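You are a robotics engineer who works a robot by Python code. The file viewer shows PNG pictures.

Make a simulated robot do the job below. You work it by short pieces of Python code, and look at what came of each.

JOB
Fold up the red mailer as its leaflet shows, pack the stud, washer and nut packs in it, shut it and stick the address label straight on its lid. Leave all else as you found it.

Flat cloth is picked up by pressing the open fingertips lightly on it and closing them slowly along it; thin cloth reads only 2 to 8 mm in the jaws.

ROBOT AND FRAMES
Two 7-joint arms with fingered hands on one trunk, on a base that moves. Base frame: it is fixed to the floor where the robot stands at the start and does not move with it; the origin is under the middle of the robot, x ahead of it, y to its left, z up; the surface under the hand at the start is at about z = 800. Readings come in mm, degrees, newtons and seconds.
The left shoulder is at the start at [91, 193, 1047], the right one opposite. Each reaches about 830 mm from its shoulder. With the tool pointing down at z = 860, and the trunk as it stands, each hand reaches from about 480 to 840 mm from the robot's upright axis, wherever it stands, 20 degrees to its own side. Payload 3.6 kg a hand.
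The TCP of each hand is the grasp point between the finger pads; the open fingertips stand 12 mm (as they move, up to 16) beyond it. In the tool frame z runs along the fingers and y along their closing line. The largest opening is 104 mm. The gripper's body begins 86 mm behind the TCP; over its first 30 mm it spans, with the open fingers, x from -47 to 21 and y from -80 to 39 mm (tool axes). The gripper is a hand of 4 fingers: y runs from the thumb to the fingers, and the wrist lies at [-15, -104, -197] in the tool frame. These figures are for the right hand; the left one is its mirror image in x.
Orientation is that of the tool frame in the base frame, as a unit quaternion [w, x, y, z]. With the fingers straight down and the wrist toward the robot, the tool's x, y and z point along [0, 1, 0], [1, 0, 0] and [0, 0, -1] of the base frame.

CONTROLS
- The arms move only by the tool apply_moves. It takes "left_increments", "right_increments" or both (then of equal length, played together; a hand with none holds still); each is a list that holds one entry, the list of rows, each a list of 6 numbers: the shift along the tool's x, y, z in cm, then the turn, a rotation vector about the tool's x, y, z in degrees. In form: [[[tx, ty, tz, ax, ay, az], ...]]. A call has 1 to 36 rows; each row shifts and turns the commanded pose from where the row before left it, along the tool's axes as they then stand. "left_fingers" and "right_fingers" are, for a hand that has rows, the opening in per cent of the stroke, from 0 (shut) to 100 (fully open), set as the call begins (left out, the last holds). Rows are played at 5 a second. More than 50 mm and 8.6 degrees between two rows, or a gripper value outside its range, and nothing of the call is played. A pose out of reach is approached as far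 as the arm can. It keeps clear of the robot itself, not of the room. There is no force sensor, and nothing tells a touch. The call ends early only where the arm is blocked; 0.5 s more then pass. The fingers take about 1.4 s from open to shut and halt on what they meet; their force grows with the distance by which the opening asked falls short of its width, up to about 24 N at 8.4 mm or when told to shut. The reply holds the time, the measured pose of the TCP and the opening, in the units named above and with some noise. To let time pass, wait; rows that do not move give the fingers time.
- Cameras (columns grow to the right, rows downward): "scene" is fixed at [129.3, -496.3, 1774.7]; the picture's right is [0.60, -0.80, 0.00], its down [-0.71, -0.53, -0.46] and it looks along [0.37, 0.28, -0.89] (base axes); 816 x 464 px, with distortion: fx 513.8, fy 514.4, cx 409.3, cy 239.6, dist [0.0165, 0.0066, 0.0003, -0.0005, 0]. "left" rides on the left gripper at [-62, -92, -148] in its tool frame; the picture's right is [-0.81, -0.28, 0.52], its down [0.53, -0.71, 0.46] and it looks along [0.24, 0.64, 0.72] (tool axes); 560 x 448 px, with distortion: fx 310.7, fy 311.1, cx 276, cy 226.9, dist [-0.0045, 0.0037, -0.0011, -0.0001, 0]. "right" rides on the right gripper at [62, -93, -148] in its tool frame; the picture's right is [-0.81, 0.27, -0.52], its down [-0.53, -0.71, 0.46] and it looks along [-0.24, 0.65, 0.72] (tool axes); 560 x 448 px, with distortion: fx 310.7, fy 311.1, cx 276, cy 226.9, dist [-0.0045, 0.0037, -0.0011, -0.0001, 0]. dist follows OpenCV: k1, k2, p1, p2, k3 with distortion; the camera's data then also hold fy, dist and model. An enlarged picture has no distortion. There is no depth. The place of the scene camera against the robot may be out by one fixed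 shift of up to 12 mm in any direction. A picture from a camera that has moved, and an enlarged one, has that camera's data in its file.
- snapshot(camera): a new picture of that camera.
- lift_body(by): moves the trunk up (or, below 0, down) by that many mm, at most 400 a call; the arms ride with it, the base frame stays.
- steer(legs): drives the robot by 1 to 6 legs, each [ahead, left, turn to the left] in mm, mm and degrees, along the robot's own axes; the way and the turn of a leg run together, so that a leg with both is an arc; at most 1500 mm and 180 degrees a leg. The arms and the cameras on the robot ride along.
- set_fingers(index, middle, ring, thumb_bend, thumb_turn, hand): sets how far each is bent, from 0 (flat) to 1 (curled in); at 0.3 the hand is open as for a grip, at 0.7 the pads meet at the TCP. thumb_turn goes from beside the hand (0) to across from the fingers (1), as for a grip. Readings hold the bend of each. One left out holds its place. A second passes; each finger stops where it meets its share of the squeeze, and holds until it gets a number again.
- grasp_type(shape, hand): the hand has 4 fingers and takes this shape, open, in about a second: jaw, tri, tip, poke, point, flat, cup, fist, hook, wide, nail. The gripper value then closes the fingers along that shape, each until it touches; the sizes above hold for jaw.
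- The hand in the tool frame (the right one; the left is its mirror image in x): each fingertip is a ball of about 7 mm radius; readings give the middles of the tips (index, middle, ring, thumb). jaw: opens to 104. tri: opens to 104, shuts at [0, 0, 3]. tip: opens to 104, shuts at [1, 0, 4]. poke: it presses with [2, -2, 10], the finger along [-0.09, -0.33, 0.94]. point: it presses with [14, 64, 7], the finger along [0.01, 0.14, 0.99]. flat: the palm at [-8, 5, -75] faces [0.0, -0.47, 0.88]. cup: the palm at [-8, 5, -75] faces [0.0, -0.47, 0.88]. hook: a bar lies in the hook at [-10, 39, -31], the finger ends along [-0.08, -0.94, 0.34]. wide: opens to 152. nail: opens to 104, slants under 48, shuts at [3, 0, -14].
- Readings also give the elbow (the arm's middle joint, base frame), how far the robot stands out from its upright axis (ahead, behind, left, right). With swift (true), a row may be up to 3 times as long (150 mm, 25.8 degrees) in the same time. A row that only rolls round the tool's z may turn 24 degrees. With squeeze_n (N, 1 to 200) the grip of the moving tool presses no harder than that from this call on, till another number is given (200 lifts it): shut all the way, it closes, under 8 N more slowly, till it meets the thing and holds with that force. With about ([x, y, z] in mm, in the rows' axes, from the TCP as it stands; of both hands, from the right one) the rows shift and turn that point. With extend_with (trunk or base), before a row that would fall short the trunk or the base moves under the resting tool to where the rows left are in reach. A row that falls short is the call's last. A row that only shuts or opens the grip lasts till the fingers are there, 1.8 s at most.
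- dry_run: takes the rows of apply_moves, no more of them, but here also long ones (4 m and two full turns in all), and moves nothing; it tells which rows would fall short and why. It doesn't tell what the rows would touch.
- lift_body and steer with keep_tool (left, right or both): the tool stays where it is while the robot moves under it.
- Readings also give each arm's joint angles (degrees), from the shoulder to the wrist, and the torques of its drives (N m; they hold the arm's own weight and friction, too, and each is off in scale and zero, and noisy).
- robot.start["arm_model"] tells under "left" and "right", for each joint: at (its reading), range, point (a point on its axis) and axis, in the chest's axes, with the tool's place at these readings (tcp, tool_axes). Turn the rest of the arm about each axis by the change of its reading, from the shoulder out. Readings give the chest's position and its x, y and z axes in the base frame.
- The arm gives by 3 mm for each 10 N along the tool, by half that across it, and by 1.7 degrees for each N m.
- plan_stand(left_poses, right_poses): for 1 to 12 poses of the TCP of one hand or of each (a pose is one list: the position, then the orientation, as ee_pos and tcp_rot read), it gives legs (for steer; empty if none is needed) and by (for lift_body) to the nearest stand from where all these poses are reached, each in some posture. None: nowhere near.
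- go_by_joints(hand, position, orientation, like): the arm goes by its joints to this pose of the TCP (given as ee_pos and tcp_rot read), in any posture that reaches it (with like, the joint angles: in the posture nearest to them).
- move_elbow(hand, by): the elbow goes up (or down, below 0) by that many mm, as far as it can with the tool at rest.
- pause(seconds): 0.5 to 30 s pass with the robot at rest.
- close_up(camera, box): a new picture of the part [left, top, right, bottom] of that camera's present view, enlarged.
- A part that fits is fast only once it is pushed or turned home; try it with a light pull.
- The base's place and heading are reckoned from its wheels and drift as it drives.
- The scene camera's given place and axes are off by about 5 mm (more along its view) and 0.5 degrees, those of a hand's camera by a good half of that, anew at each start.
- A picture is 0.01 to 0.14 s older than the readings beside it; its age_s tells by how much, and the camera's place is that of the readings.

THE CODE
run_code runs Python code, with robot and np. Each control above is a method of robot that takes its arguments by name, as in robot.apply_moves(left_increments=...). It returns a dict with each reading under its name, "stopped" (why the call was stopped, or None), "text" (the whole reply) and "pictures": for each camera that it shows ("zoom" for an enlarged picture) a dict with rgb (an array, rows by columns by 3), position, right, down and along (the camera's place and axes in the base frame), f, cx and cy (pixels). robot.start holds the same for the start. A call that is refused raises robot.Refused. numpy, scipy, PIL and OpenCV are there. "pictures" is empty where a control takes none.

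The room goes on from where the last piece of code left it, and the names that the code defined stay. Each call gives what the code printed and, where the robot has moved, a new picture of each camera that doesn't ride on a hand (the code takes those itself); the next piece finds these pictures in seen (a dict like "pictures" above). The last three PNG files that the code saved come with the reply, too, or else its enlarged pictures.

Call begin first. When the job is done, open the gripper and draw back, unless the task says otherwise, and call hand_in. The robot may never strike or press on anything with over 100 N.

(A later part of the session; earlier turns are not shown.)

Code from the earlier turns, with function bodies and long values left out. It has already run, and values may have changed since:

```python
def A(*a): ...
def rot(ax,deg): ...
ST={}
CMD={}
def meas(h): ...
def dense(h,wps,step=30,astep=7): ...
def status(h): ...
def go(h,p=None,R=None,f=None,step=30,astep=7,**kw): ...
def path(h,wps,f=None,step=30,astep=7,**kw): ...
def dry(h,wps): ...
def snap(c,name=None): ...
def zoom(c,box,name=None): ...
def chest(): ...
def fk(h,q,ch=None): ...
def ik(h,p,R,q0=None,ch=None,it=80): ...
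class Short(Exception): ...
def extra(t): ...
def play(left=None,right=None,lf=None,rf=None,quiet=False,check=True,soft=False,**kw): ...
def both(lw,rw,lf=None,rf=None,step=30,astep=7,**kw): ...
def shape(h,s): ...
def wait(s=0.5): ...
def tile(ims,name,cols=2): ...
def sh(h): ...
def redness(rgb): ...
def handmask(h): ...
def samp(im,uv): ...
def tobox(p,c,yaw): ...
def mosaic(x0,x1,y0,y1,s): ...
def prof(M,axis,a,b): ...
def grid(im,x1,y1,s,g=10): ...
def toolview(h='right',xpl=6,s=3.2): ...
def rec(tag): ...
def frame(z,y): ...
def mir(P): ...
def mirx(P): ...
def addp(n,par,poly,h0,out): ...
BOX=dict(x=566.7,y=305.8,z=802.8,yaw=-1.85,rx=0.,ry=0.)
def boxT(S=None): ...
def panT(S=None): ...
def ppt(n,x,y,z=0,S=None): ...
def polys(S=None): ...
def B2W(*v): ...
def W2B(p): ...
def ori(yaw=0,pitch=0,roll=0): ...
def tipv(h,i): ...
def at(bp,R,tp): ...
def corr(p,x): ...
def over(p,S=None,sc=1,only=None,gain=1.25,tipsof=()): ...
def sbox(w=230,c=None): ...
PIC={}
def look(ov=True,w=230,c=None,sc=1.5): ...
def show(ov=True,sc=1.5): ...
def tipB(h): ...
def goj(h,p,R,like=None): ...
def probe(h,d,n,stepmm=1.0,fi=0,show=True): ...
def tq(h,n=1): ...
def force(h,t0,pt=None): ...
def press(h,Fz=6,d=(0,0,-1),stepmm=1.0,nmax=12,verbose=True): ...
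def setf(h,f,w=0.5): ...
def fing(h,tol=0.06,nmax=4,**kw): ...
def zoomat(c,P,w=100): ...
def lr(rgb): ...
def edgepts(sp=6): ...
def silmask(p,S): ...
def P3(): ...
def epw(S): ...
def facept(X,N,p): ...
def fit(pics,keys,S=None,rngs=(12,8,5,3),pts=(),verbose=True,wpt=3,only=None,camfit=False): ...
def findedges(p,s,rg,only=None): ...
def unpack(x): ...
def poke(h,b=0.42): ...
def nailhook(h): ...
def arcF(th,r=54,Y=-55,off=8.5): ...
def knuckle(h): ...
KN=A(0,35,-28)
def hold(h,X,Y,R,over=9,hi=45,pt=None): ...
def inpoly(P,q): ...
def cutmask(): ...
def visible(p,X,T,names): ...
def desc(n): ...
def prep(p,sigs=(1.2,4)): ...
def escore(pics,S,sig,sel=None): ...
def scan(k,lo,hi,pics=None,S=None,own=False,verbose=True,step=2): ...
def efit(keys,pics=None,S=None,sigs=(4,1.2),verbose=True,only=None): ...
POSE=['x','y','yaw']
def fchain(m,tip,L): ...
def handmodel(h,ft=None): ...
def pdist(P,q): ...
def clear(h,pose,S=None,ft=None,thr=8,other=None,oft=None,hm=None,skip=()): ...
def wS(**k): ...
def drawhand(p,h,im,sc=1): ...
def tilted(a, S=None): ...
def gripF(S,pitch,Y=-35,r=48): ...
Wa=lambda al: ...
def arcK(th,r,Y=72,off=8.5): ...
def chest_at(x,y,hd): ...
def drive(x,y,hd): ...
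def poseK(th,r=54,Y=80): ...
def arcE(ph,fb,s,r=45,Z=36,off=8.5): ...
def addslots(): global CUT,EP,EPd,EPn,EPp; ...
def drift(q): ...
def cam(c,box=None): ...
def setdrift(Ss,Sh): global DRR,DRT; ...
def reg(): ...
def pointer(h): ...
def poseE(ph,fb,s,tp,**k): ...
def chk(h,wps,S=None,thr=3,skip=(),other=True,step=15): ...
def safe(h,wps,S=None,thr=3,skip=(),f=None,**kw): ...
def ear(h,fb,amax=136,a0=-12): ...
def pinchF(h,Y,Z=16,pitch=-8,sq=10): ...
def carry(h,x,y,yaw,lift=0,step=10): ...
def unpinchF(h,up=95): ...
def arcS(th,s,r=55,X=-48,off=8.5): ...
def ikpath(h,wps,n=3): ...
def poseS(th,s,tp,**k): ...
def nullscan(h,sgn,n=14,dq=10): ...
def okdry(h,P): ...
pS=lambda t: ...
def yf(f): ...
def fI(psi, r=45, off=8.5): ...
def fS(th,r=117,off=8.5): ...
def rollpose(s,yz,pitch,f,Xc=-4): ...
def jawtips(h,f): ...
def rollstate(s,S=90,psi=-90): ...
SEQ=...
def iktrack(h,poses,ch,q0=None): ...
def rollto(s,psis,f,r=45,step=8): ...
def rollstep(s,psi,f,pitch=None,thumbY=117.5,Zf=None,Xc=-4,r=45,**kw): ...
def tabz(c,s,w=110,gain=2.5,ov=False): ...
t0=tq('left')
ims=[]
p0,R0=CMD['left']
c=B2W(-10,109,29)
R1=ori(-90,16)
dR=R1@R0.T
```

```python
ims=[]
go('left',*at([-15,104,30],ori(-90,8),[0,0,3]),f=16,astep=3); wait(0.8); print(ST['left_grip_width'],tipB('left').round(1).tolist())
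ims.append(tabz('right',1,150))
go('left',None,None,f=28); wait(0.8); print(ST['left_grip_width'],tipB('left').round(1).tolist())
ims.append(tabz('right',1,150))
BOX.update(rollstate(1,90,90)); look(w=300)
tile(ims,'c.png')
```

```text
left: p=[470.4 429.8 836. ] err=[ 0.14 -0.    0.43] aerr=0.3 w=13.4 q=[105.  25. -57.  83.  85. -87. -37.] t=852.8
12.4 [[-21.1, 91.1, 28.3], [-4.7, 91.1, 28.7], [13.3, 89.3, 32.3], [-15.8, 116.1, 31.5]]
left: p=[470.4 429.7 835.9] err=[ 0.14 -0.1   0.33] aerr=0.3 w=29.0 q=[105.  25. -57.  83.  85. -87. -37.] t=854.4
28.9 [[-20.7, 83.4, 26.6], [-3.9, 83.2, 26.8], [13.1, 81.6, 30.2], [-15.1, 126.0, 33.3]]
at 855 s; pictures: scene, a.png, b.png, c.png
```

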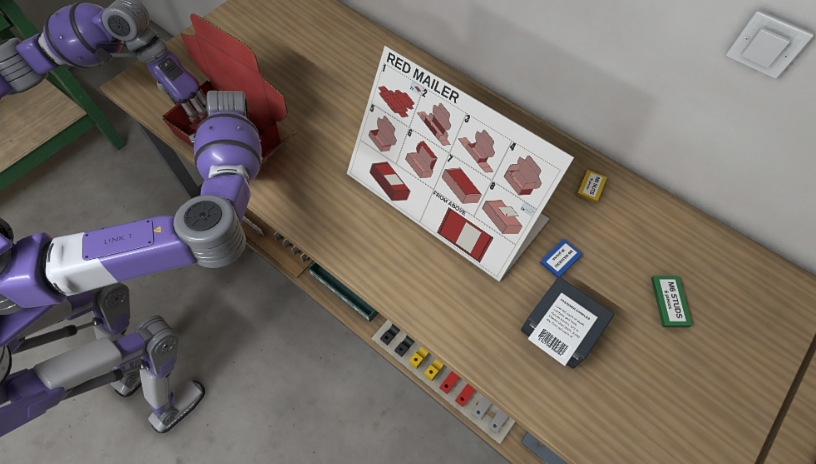

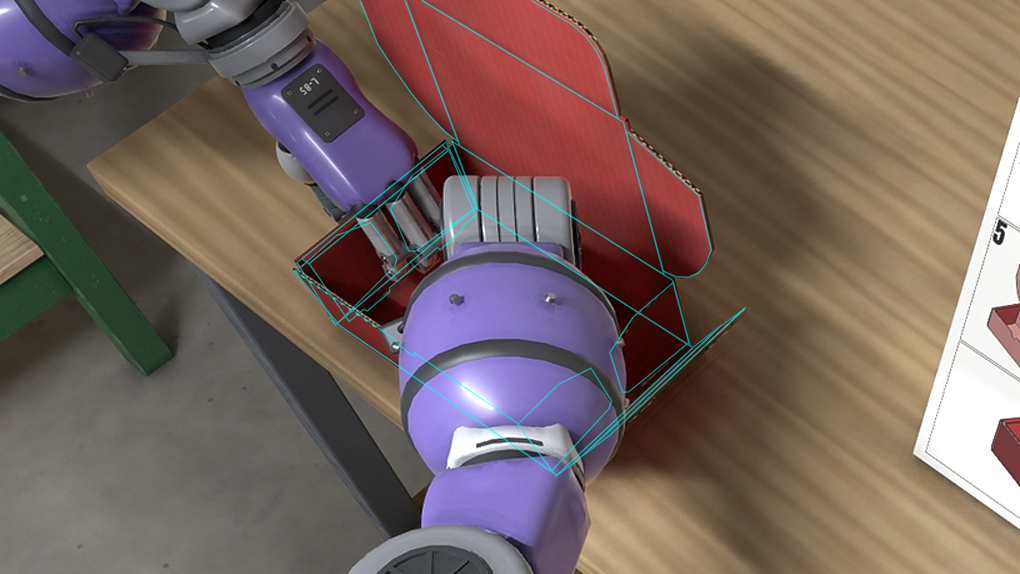

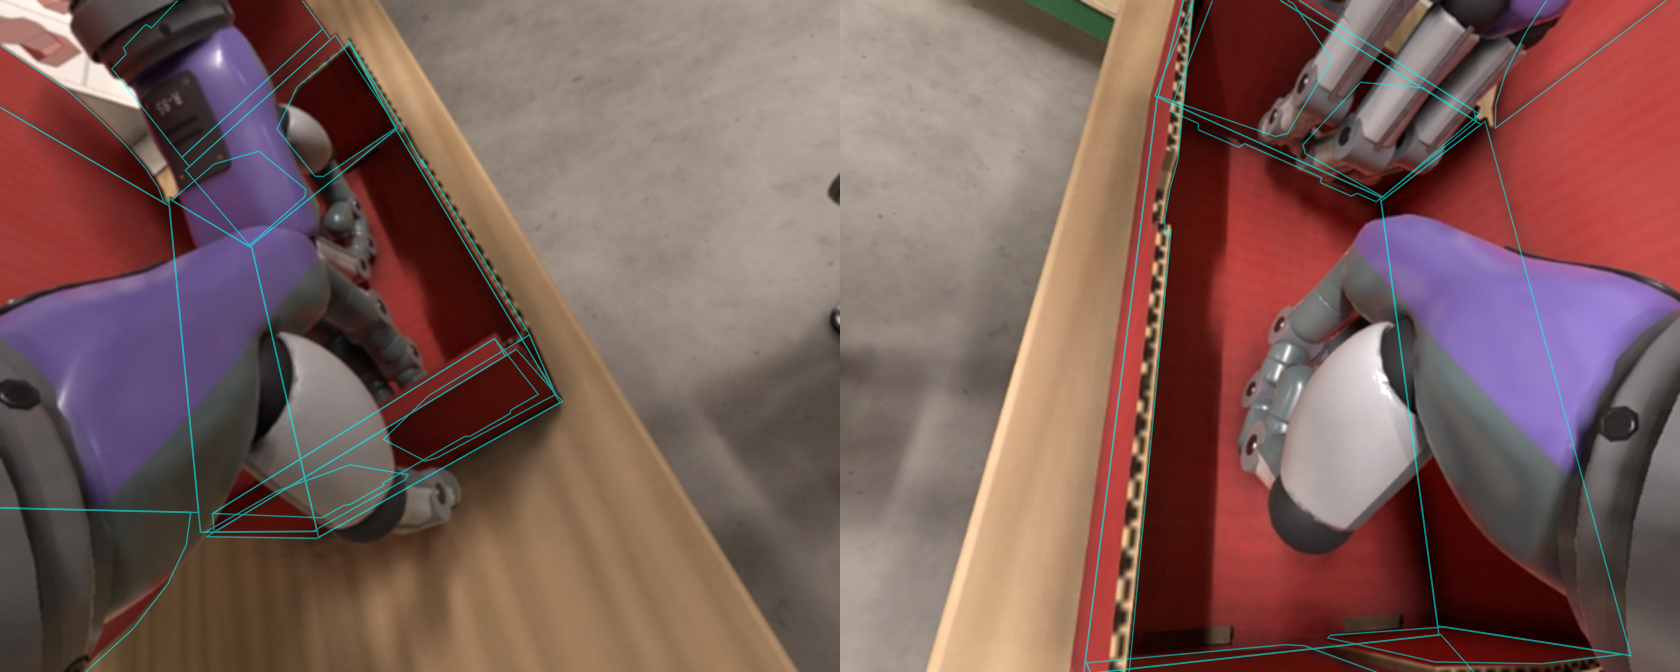

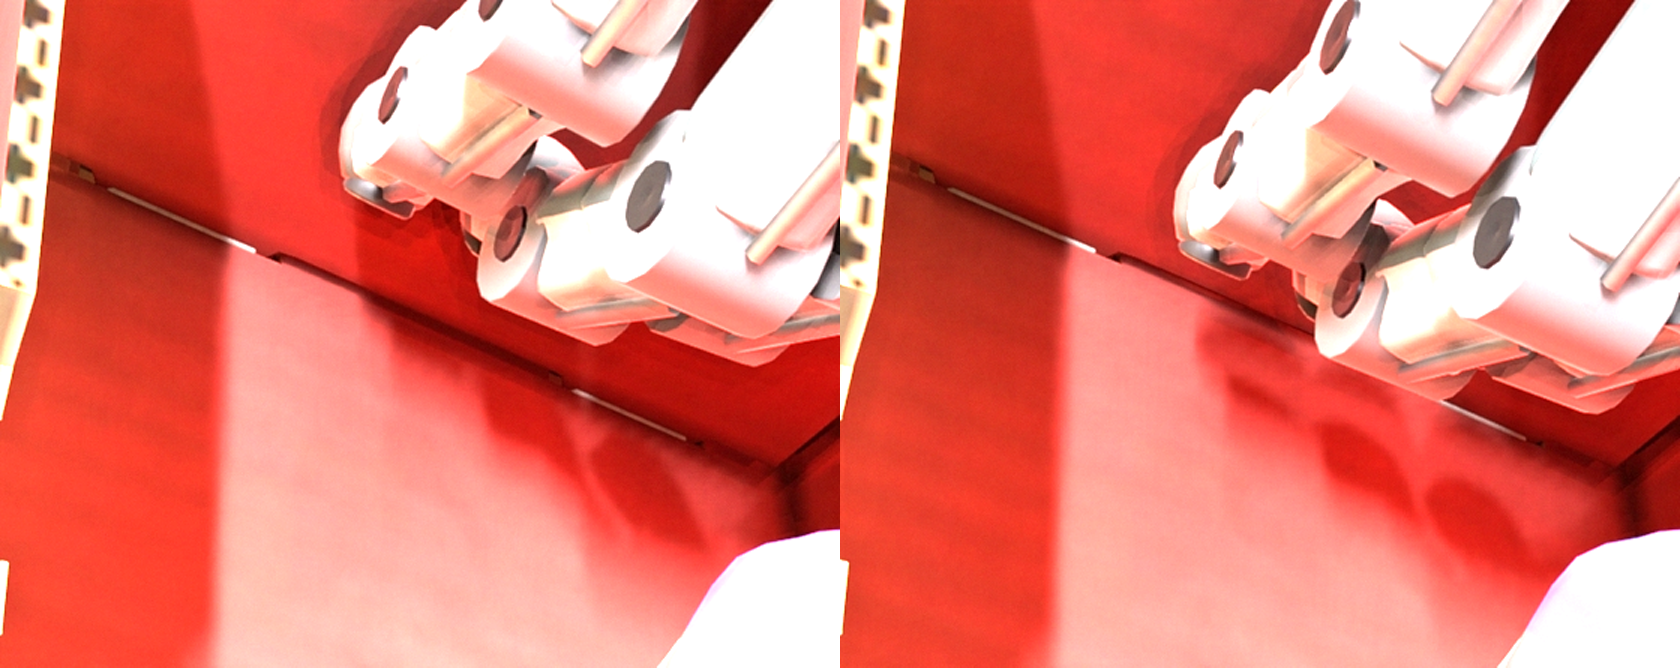

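```python
go('left',None,None,squeeze_n=200,f=28,quiet=True)
path('left',[at([-15,106,90],ori(-90,5),[0,0,3]),at([-20,120,150],ori(-85,5),[0,0,3])],step=15)
knuckle('left'); fing('left',index=1.0); print(ST['left_fingertips'])
ims=[tabz('right',1,150)]
look(w=300); S=efit(POSE+['F','K','Sl'])
tile(ims,'c.png',cols=1)
```

```text
left: p=[464.6 446.7 957.6] err=[-0.31  0.86  2.01] aerr=0.5 w=28.9 q=[116.  26. -51.  84.  92. -95. -28.] t=857.9
left [[-3.1, -13.7, -17.7], [8.5, -6.9, -56.6], [25.5, -9.4, -62.8], [-5.6, -2.5, -40.5]] [0.81, 1.0, 1.0, 1.0, 1.0]
[[-5.6, -13.3, -17.4], [8.5, -6.9, -56.6], [25.5, -9.4, -62.8], [-5.6, -2.5, -40.5]]
efit {'x': 486.6, 'y': 326.1, 'yaw': 1.5, 'F': 87.4, 'K': 85.9, 'Sl': 113.6} score 192
at 868 s; pictures: scene, a.png, b.png, c.png
```

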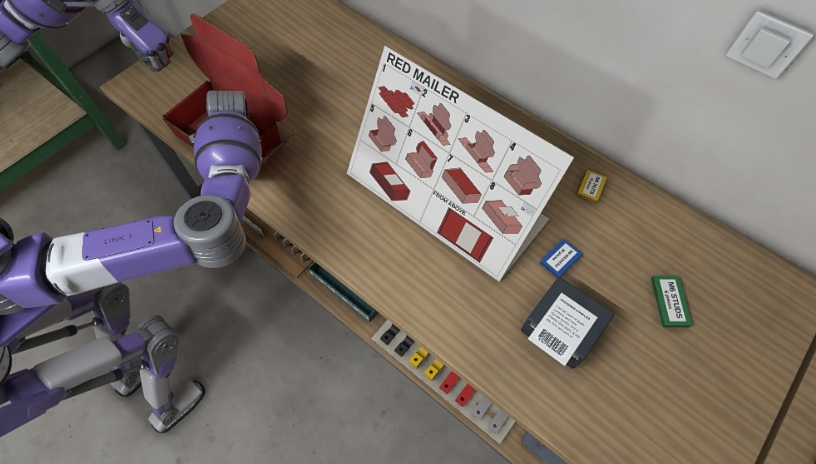

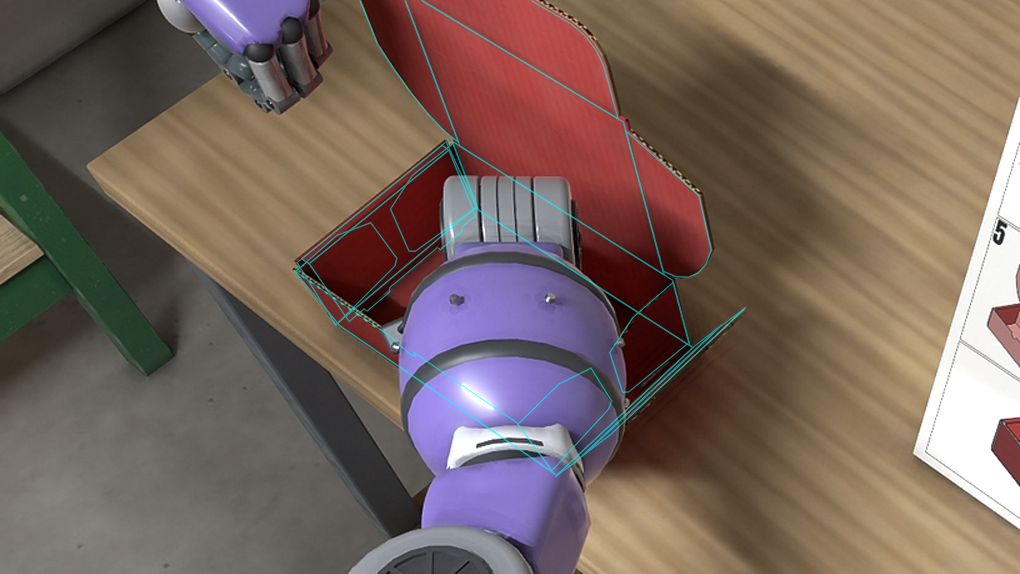

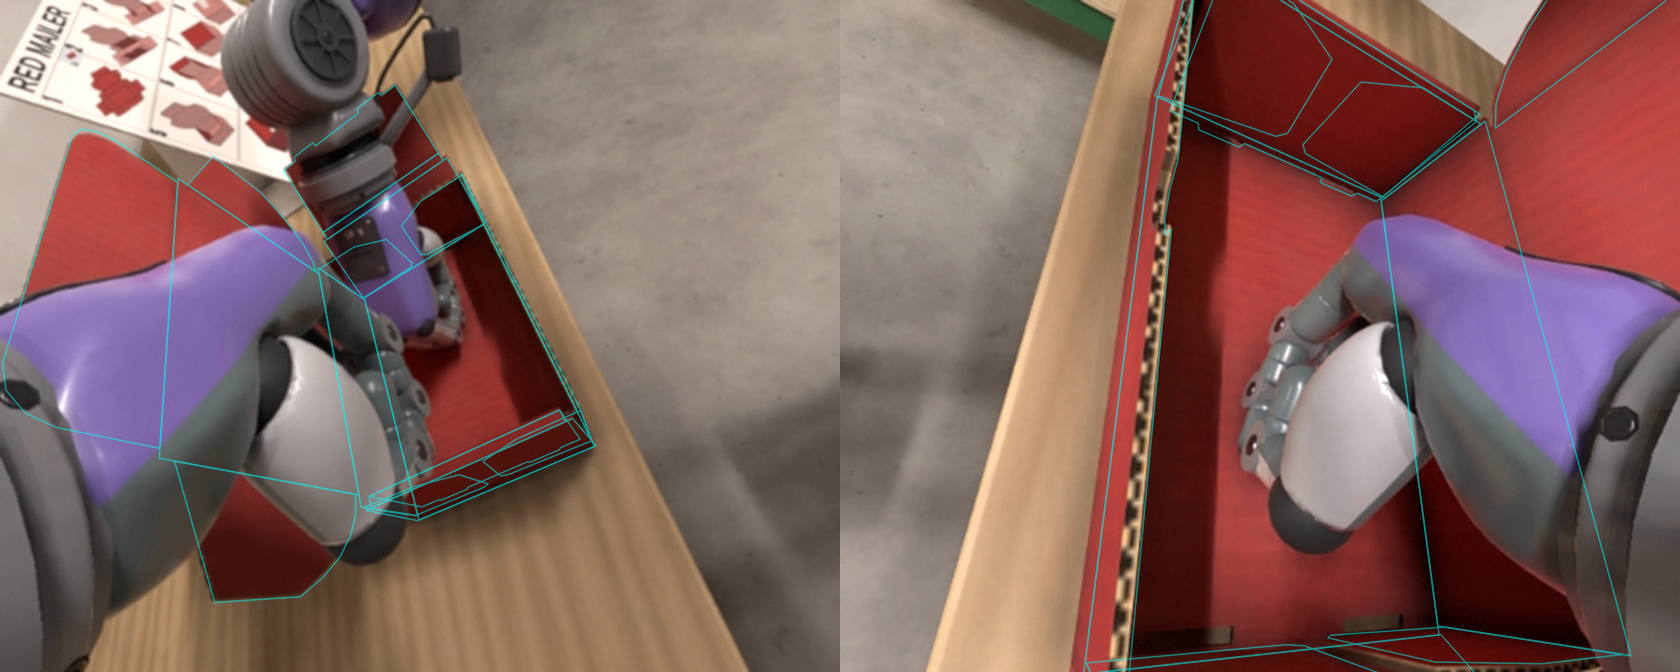

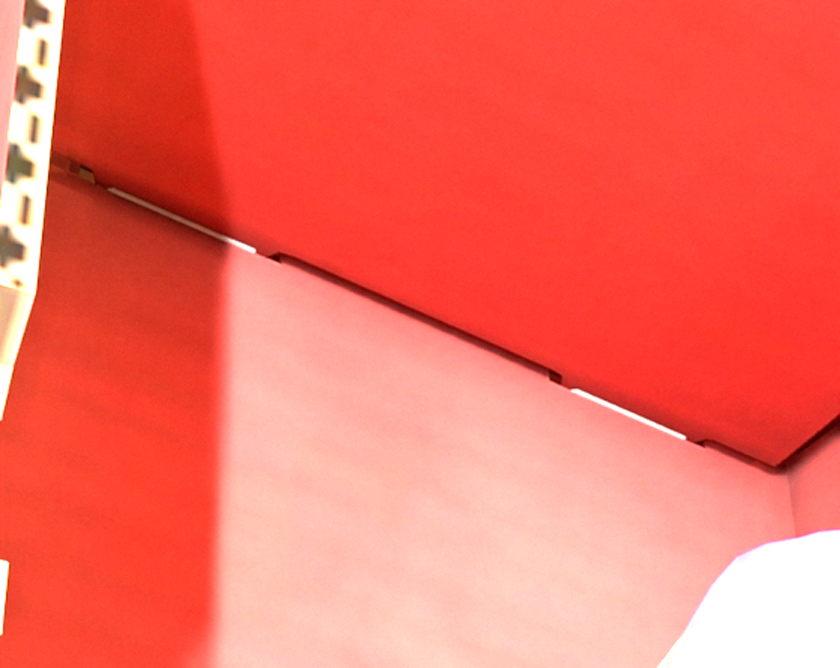

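```python
R=ori(-90,8); KP=A(3,32,-28)
W=[at([-8,102,110],R,KP),at([-8,102,80],R,KP)]
safe('left',W,thr=0.5,step=15,skip=('Pl','Sl','Il','eFl','eKl'))
t0=tq('left')
for z in (76,73,70,67,64):
    go('left',*at([-8,102,z],R,KP),quiet=True); F=force('left',t0); print(z,F.round(1),W2B(meas('left')[0]+meas('left')[1]@KP).round(1))
    if F[2]>15: break
ims=[tabz('right',1,150)]; look(w=300,ov=False)
go('left',*at([-8,102,100],R,KP),step=10)
ims.append(tabz('right',1,150)); tile(ims,'c.png')
```

```text
left: p=[472.9 463.1 859. ] err=[-0.56 -0.79 -0.33] aerr=0.5 w=10.9 q=[107.  29. -55.  83.  89. -90. -39.] t=869.5
76 [-0.1  0.7  0.6] [ -5.7 101.8  76.3]
73 [ 0.3 -0.3 -1. ] [ -6.5 101.4  73. ]
70 [0.  1.  0.7] [ -7.3 101.9  70.6]
67 [-0.2  0.   0.8] [ -6.9 101.6  66.2]
64 [-0.6  1.8  4.5] [ -8.2 102.   67.2]
left: p=[473.6 465.  879.6] err=[0.14 1.11 0.27] aerr=0.4 w=10.9 q=[109.  28. -54.  83.  90. -92. -38.] t=873.7
at 874 s; pictures: scene, a.png, b.png, c.png
```

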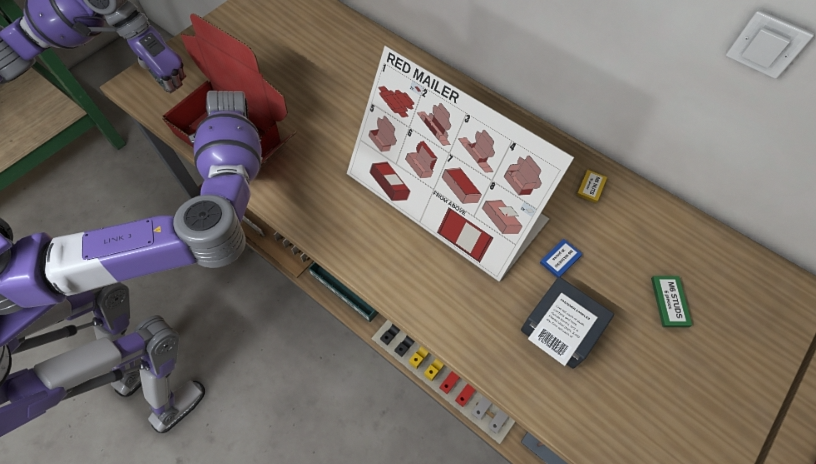

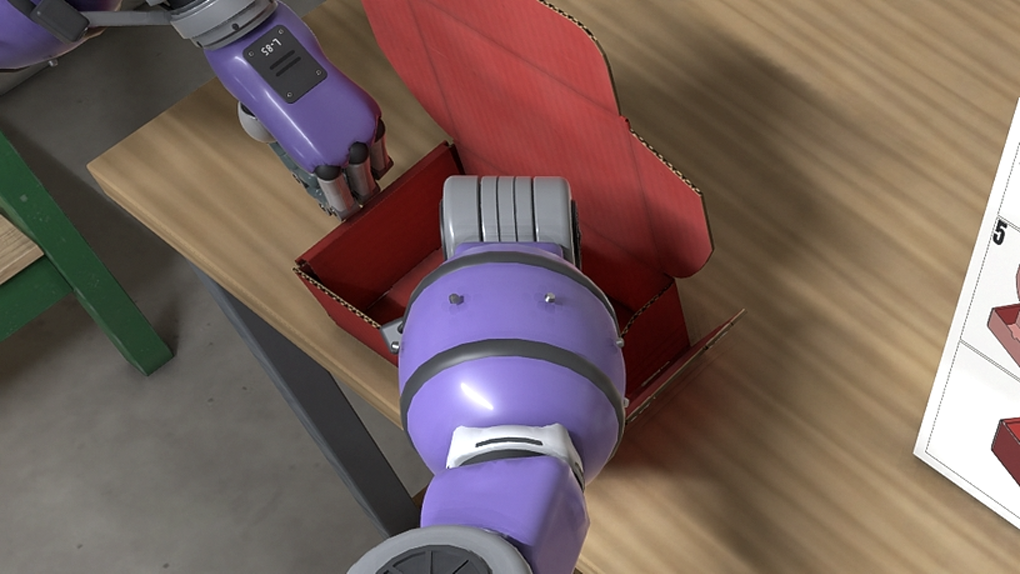

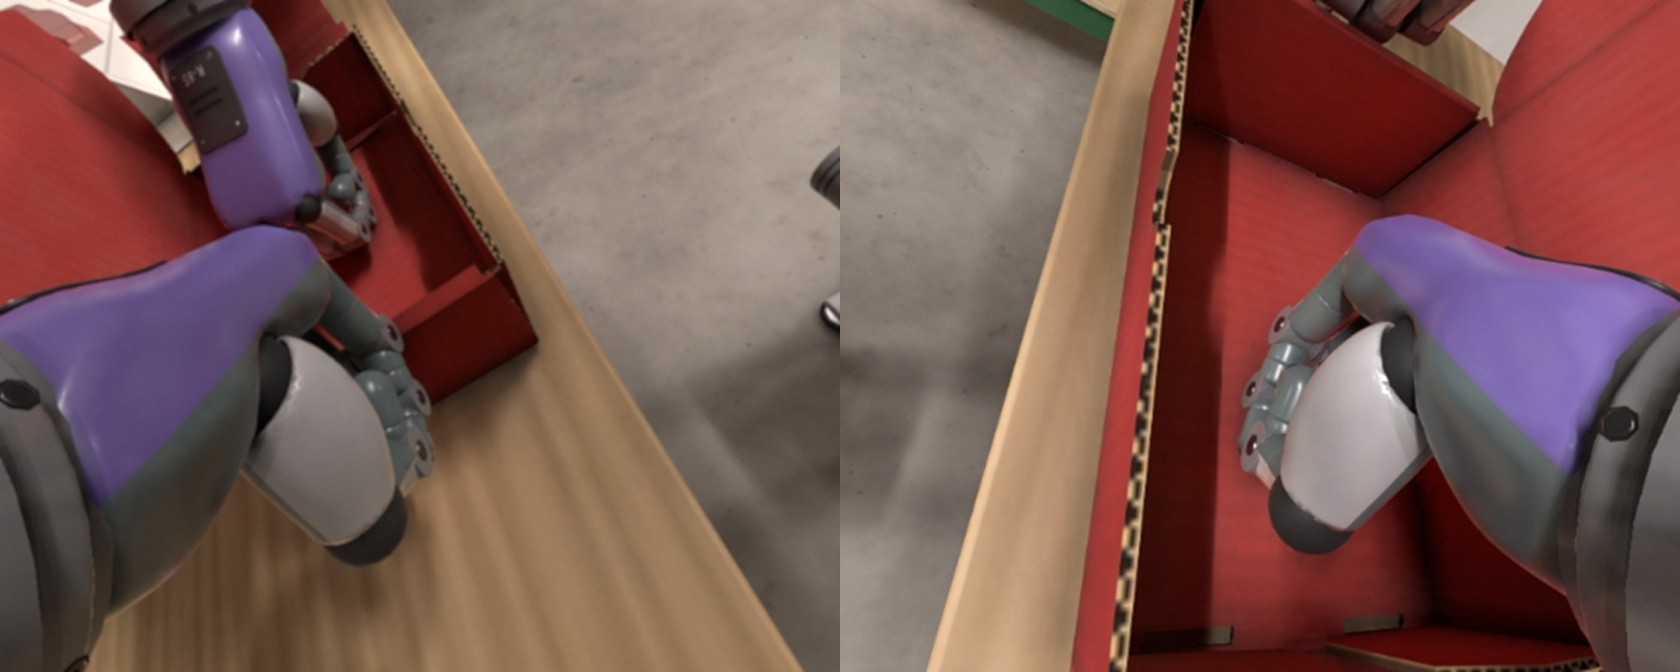

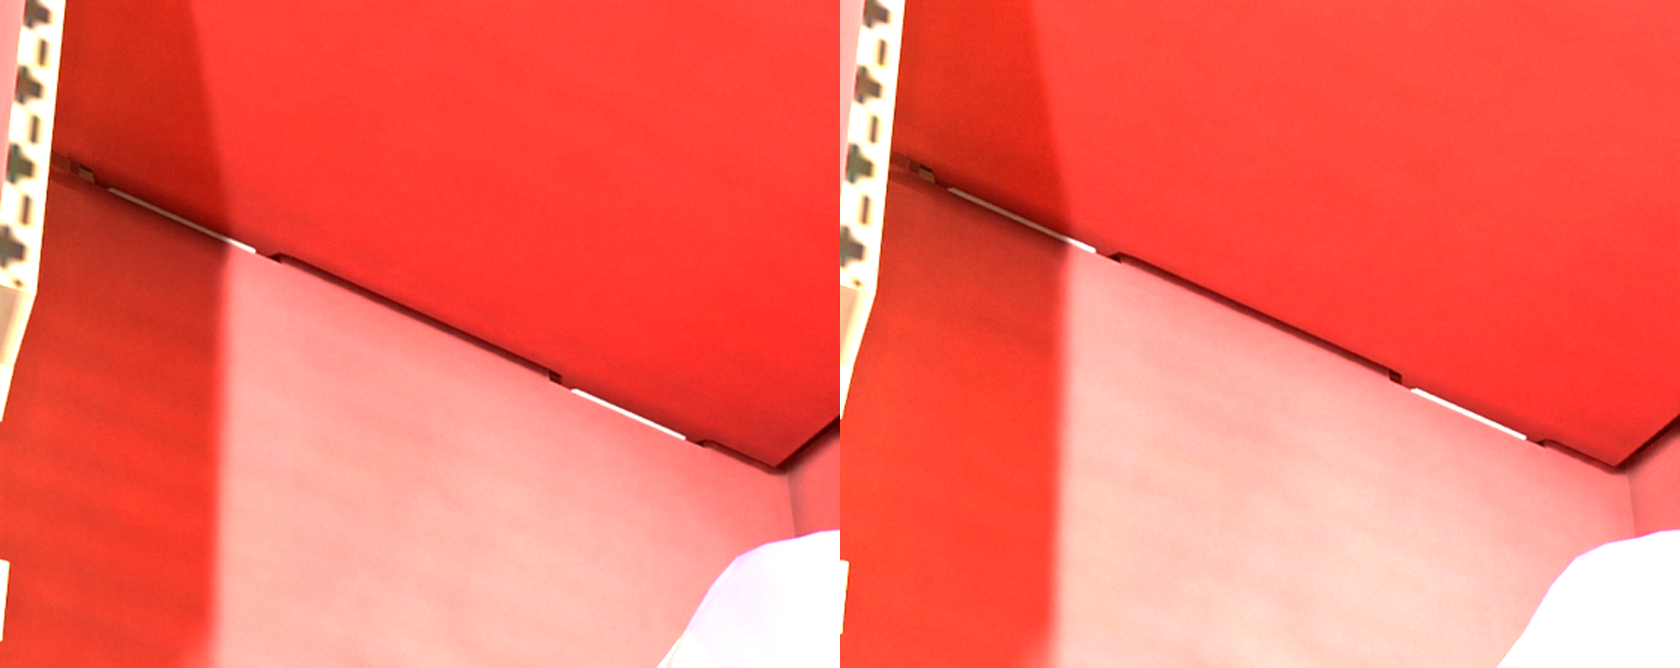

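```python
go('left',*at([-8,98,74],R,KP),step=10,quiet=True)
t0=tq('left')
for z in (67,64,61,58,55):
    go('left',*at([-8,98,z],R,KP),quiet=True); F=force('left',t0); print(z,F.round(1),W2B(meas('left')[0]+meas('left')[1]@KP).round(1))
    if F[2]>18: break
ims=[tabz('right',1,150)]; look(w=200,ov=False,c=B2W(0,80,60))
go('left',*at([-8,98,100],R,KP),step=10)
ims.append(tabz('right',1,150)); tile(ims,'c.png')
```

```text
67 [ 0.4 -1.4  4.4] [-8.2 98.8 70.3]
64 [-0.7 -1.2  9.7] [-8.4 98.4 70. ]
61 [ 2.9 -0.2 14. ] [-6.7 97.5 68.6]
58 [-1.3 -1.4 18.8] [-8.9 96.2 68.6]
left: p=[473.7 461.2 878.3] err=[ 0.14  1.31 -1.03] aerr=0.2 w=10.9 q=[110.  28. -55.  82.  90. -92. -38.] t=878.9
at 879 s; pictures: scene, a.png, b.png, c.png
```

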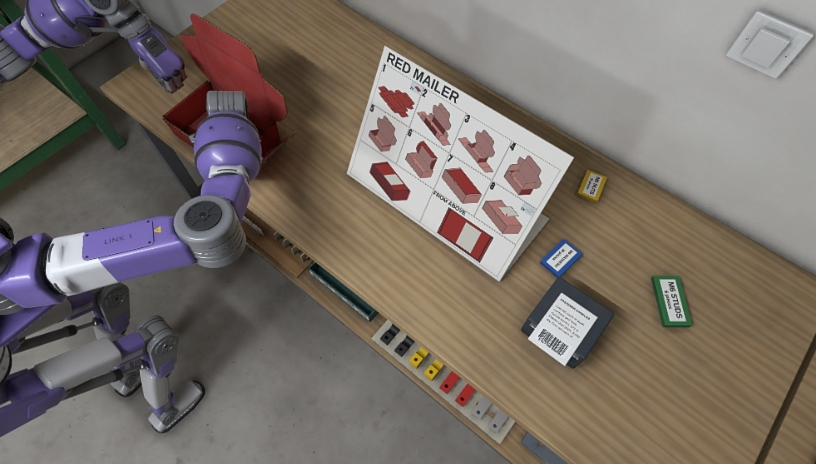

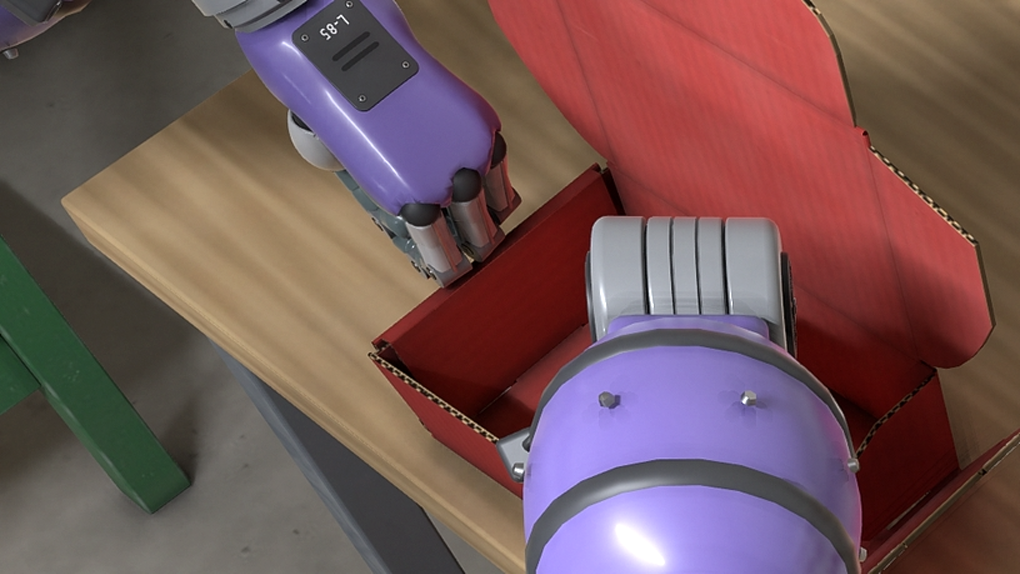

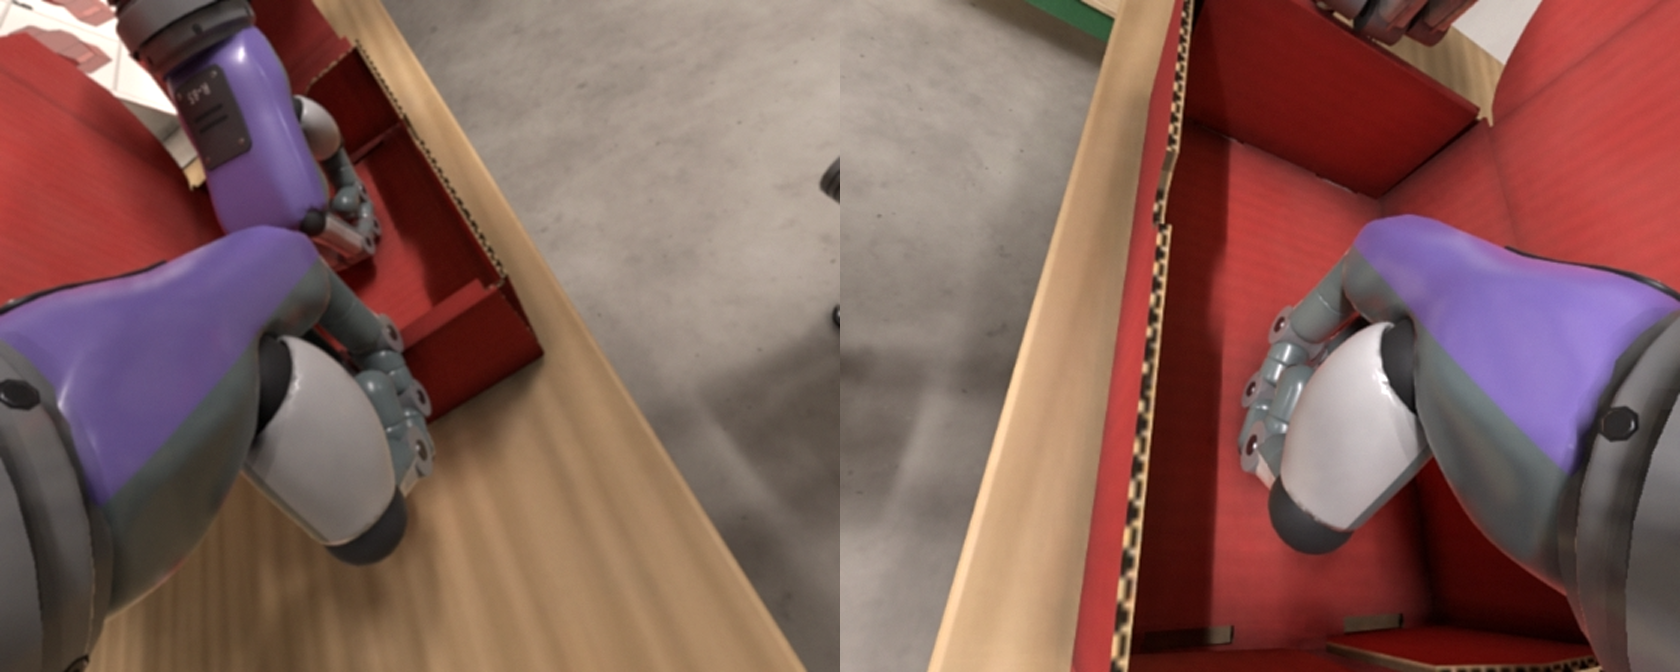

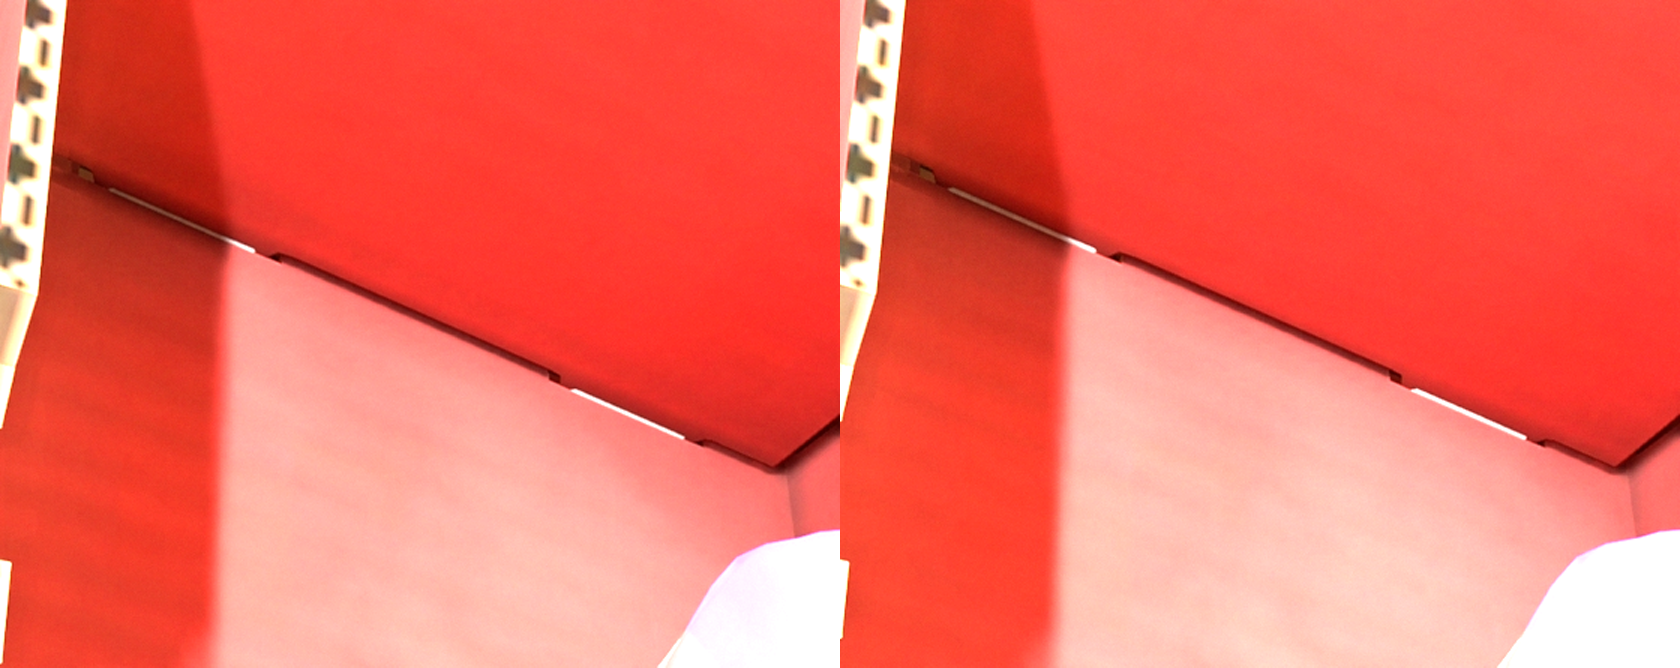

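```python
BOX.update(x=487.0,y=326.3,yaw=1.45,F=87,K=86,Sl=90,Pl=90,Il=90)
safe('left',[at([-20,130,200],ori(-75,5),KN)],thr=0.5)
go('right',CMD['right'][0]+A(0,0,30),step=8,quiet=True)
safe('right',[at([0,-5,130],ori(68,8),KN),at([-40,-60,215],ori(70,0),KN)],thr=2)
safe('left',[at([-40,190,215],ori(-60,0),KN)],thr=2)
print(chk('right',[(CMD['right'][0]+A(0,-128,0),None)]),chk('left',[(CMD['left'][0]+A(0,-128,0),None)],other=False))
drive(-92,263,0)
shape('right','jaw'); wait(1.5); setf('right',55,1.0); print(ST['right_fingertips'],ST['right_grip_width'])
look(w=300); reg(); BOX.update(efit(POSE+['F','K','Sr'],pics=[PIC['l'],PIC['r']])); PIC['s']=cam('scene',sbox(300)); show()
```

```text
left: p=[453. 492. 977.] err=[-0.15  0.47 -0.76] aerr=0.3 w=10.9 q=[116.  34. -48.  91.  93. -96. -18.] t=880.3
right: p=[438.6 231.7 990.3] err=[ 1.2  -0.43  0.7 ] aerr=0.3 w=9.4 q=[135.  55. -79.  96. 115. -75. -28.] t=883.3
left: p=[424.6 546.1 989.3] err=[ 0.66  1.01 -0.3 ] aerr=0.2 w=10.9 q=[110.  48. -41. 106.  93. -91.  -4.] t=884.9
{} {}
drive None [] [-88.4, 264.1, 0.1] [580.0, 289.0, 491.0, 501.0]
[[5.8, 36.2, 4.3], [-11.3, 35.7, 4.7], [-26.9, 36.2, -0.4], [0.0, -36.2, 2.8]] 57.0
efit {'x': 487.0, 'y': 327.2, 'yaw': 1.1} score 62
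efit {'x': 486.1, 'y': 324.5, 'yaw': 1.5} score 189
drift at box [-3.6   4.66 -0.  ] 0.6623607904024689
efit {'x': 486.3, 'y': 324.3, 'yaw': 1.5, 'F': 86.6, 'K': 86.0, 'Sr': 53.3} score 193
at 892 s; pictures: scene, a.png, b.png
```

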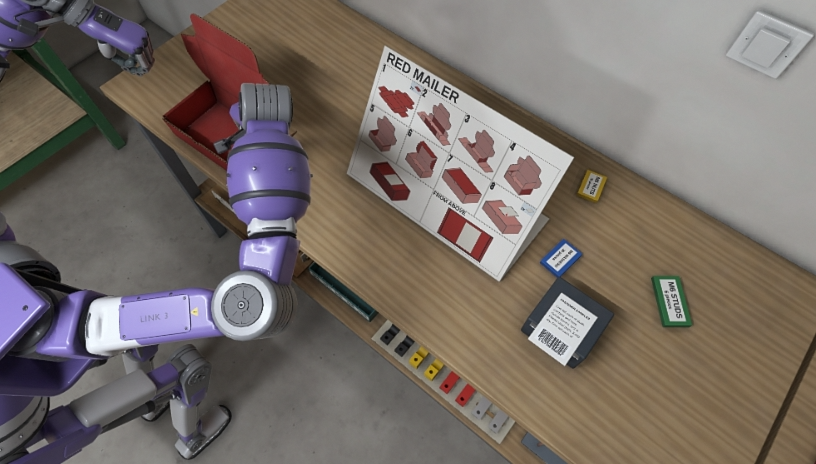

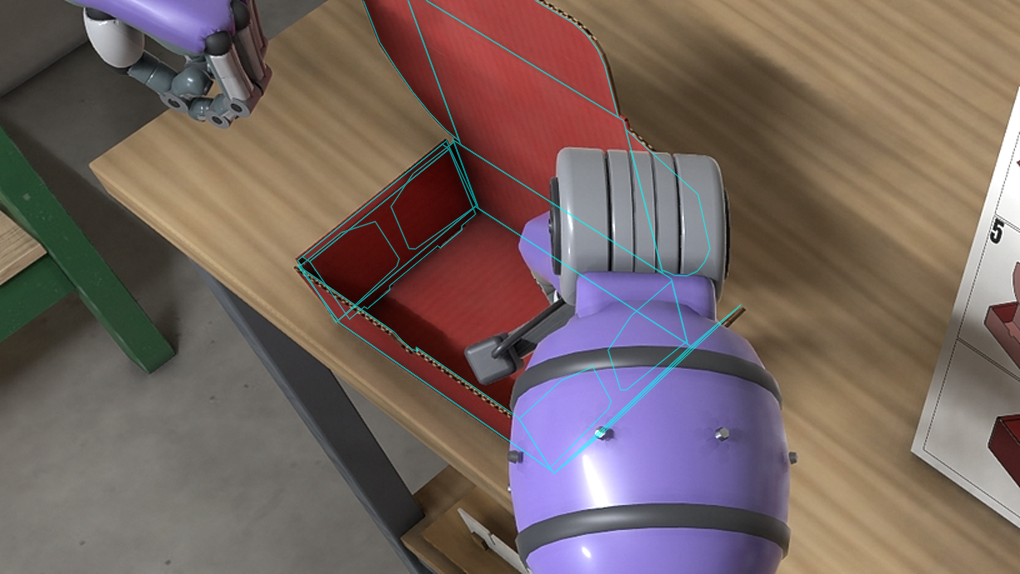

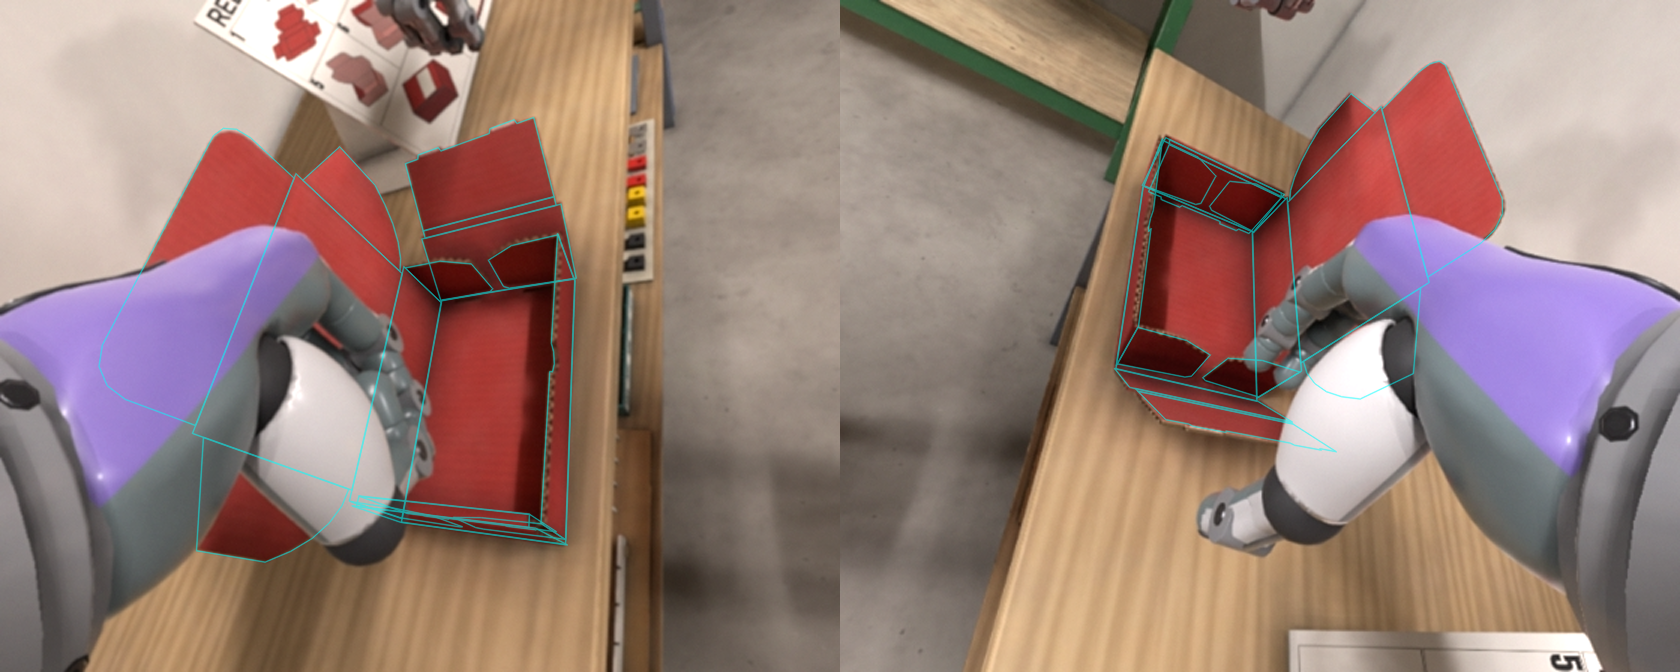

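```python
Rh=ori(-68,8)
print(chk('left',[at([3,2,150],Rh,KN),at([3,2,8.7],Rh,KN)],skip=('B','table'),thr=8))
hold('left',3,2,Rh,over=8,hi=150)
W=[rollpose(-1,(150,200),-25,55),rollpose(-1,(235,150),-42,55),rollpose(-1,(235,92),-48,55),rollpose(-1,fS(52,129,22),-50,55)]
print(okdry('right',dense('right',W+[rollpose(-1,yz,pt,f) for yz,pt,f,_ in SEQ[2:]])))
print(chk('right',W,thr=25))
ikpath('right',W,n=1)
```

```text
{}
hold left [-1.2  2.1 20.1] [ 3.11 -1.31 10.36]
every row is in reach
chk right 21 {'Ir:index3': (12.8, 20), 'Ir:index2': (11.8, 20), 'Ir:middle3': (9.0, 20), 'Ir:ring2': (10.8, 20), 'Ir:middle2': (8.0, 20), 'Ir:ring3': (11.8, 20)}
{'Ir:index3': (12.8, 20), 'Ir:index2': (11.8, 20), 'Ir:middle3': (9.0, 20), 'Ir:ring2': (10.8, 20), 'Ir:middle2': (8.0, 20), 'Ir:ring3': (11.8, 20)}
[123.  47. -70.  74. 138. -77. -63.] 0 0 elbow [ 236. -137. 1046.] wrist [ 496.  -38. 1126.]
[107.  51. -64.  61. 153. -85. -84.] 0 0 elbow [ 210. -157.  992.] wrist [ 499. -149. 1008.]
[ 99.  48. -63.  55. 157. -88. -94.] 0 0 elbow [ 211. -144.  957.] wrist [ 499. -154.  925.]
[ 97.  47. -62.  59. 158. -83. -95.] 0 0 elbow [ 211. -140.  947.] wrist [ 498. -124.  913.]
at 896 s; pictures: scene
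```

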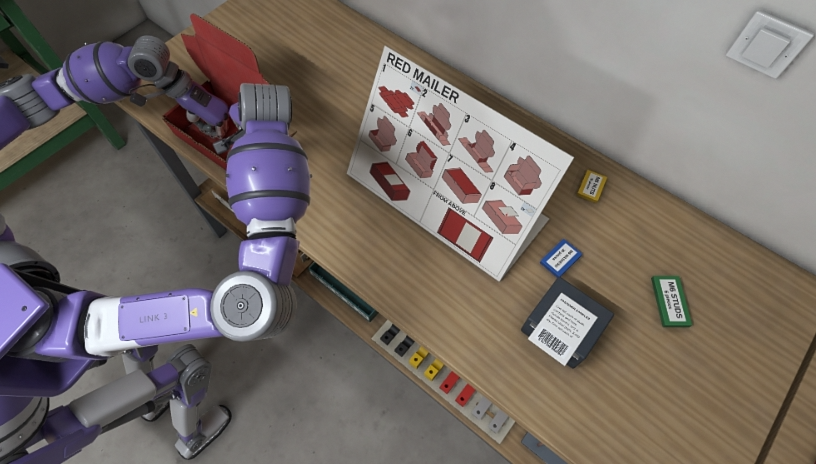

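```python
safe('right',W,thr=2)
path('right',[rollpose(-1,fS(th,r),pt,55) for th,r,pt in((54,129,-50),(62,127,-50),(70,124,-50),(80,120,-50),(89,117,-50))],step=10)
BOX['Sr']=89; ims=[over(cam('scene',sbox(300)))]
rollto(-1,[-85,-75,-60,-45,-30],55); ims.append(over(cam('scene',sbox(300))))
rollto(-1,[-20,-10],55)
rollto(-1,[0,10,21],51)
look(w=300); tile(ims,'c.png')
```

```text
right: p=[476.1  93.7 866.1] err=[-1.09  0.16  0.14] aerr=0.2 w=57.0 q=[ 88.  42. -41.  60. 143. -87. -86.] t=899.4
right: p=[476.2 179.1 896.1] err=[ 1.22 -0.63  1.42] aerr=0.2 w=57.0 q=[ 88.  38. -41.  73. 138. -74. -77.] t=902.1
right: p=[474.5 224.5 885.3] err=[0.67 0.17 1.24] aerr=0.4 w=57.1 q=[ 93.  37. -49.  78. 129. -67. -70.] t=904.4
[[-20.3, -68.3, 102.1], [-3.5, -70.4, 102.3], [12.4, -71.6, 106.0], [-14.1, -125.8, 57.7]] [[5.8, 36.5, 4.6], [-11.0, 34.9, 3.2], [-26.9, 36.2, -0.4], [0.0, -36.2, 2.8]]
right: p=[474.5 233.5 871.7] err=[ 0.87  1.3  -0.12] aerr=0.1 w=57.5 q=[ 95.  36. -52.  79. 126. -66. -67.] t=905.2
[[-20.0, -57.9, 86.3], [-3.5, -57.9, 86.8], [12.7, -61.0, 90.3], [-14.0, -118.5, 46.0]] [[5.8, 36.5, 4.6], [-10.7, 36.8, 4.2], [-26.9, 36.2, -0.4], [0.0, -36.2, 2.8]]
right: p=[474.8 234.9 855.8] err=[1.24 0.17 2.71] aerr=0.2 w=48.0 q=[100.  35. -57.  81. 117. -67. -60.] t=906.3
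[[-20.2, -58.6, 61.9], [-2.7, -57.4, 62.3], [13.0, -61.8, 66.0], [-13.1, -115.4, 38.1]] [[6.5, 31.4, 4.4], [-11.0, 32.7, 4.6], [-26.7, 30.1, -0.5], [-0.7, -30.2, 3.1]]
at 906 s; pictures: scene, a.png, b.png, c.png
```

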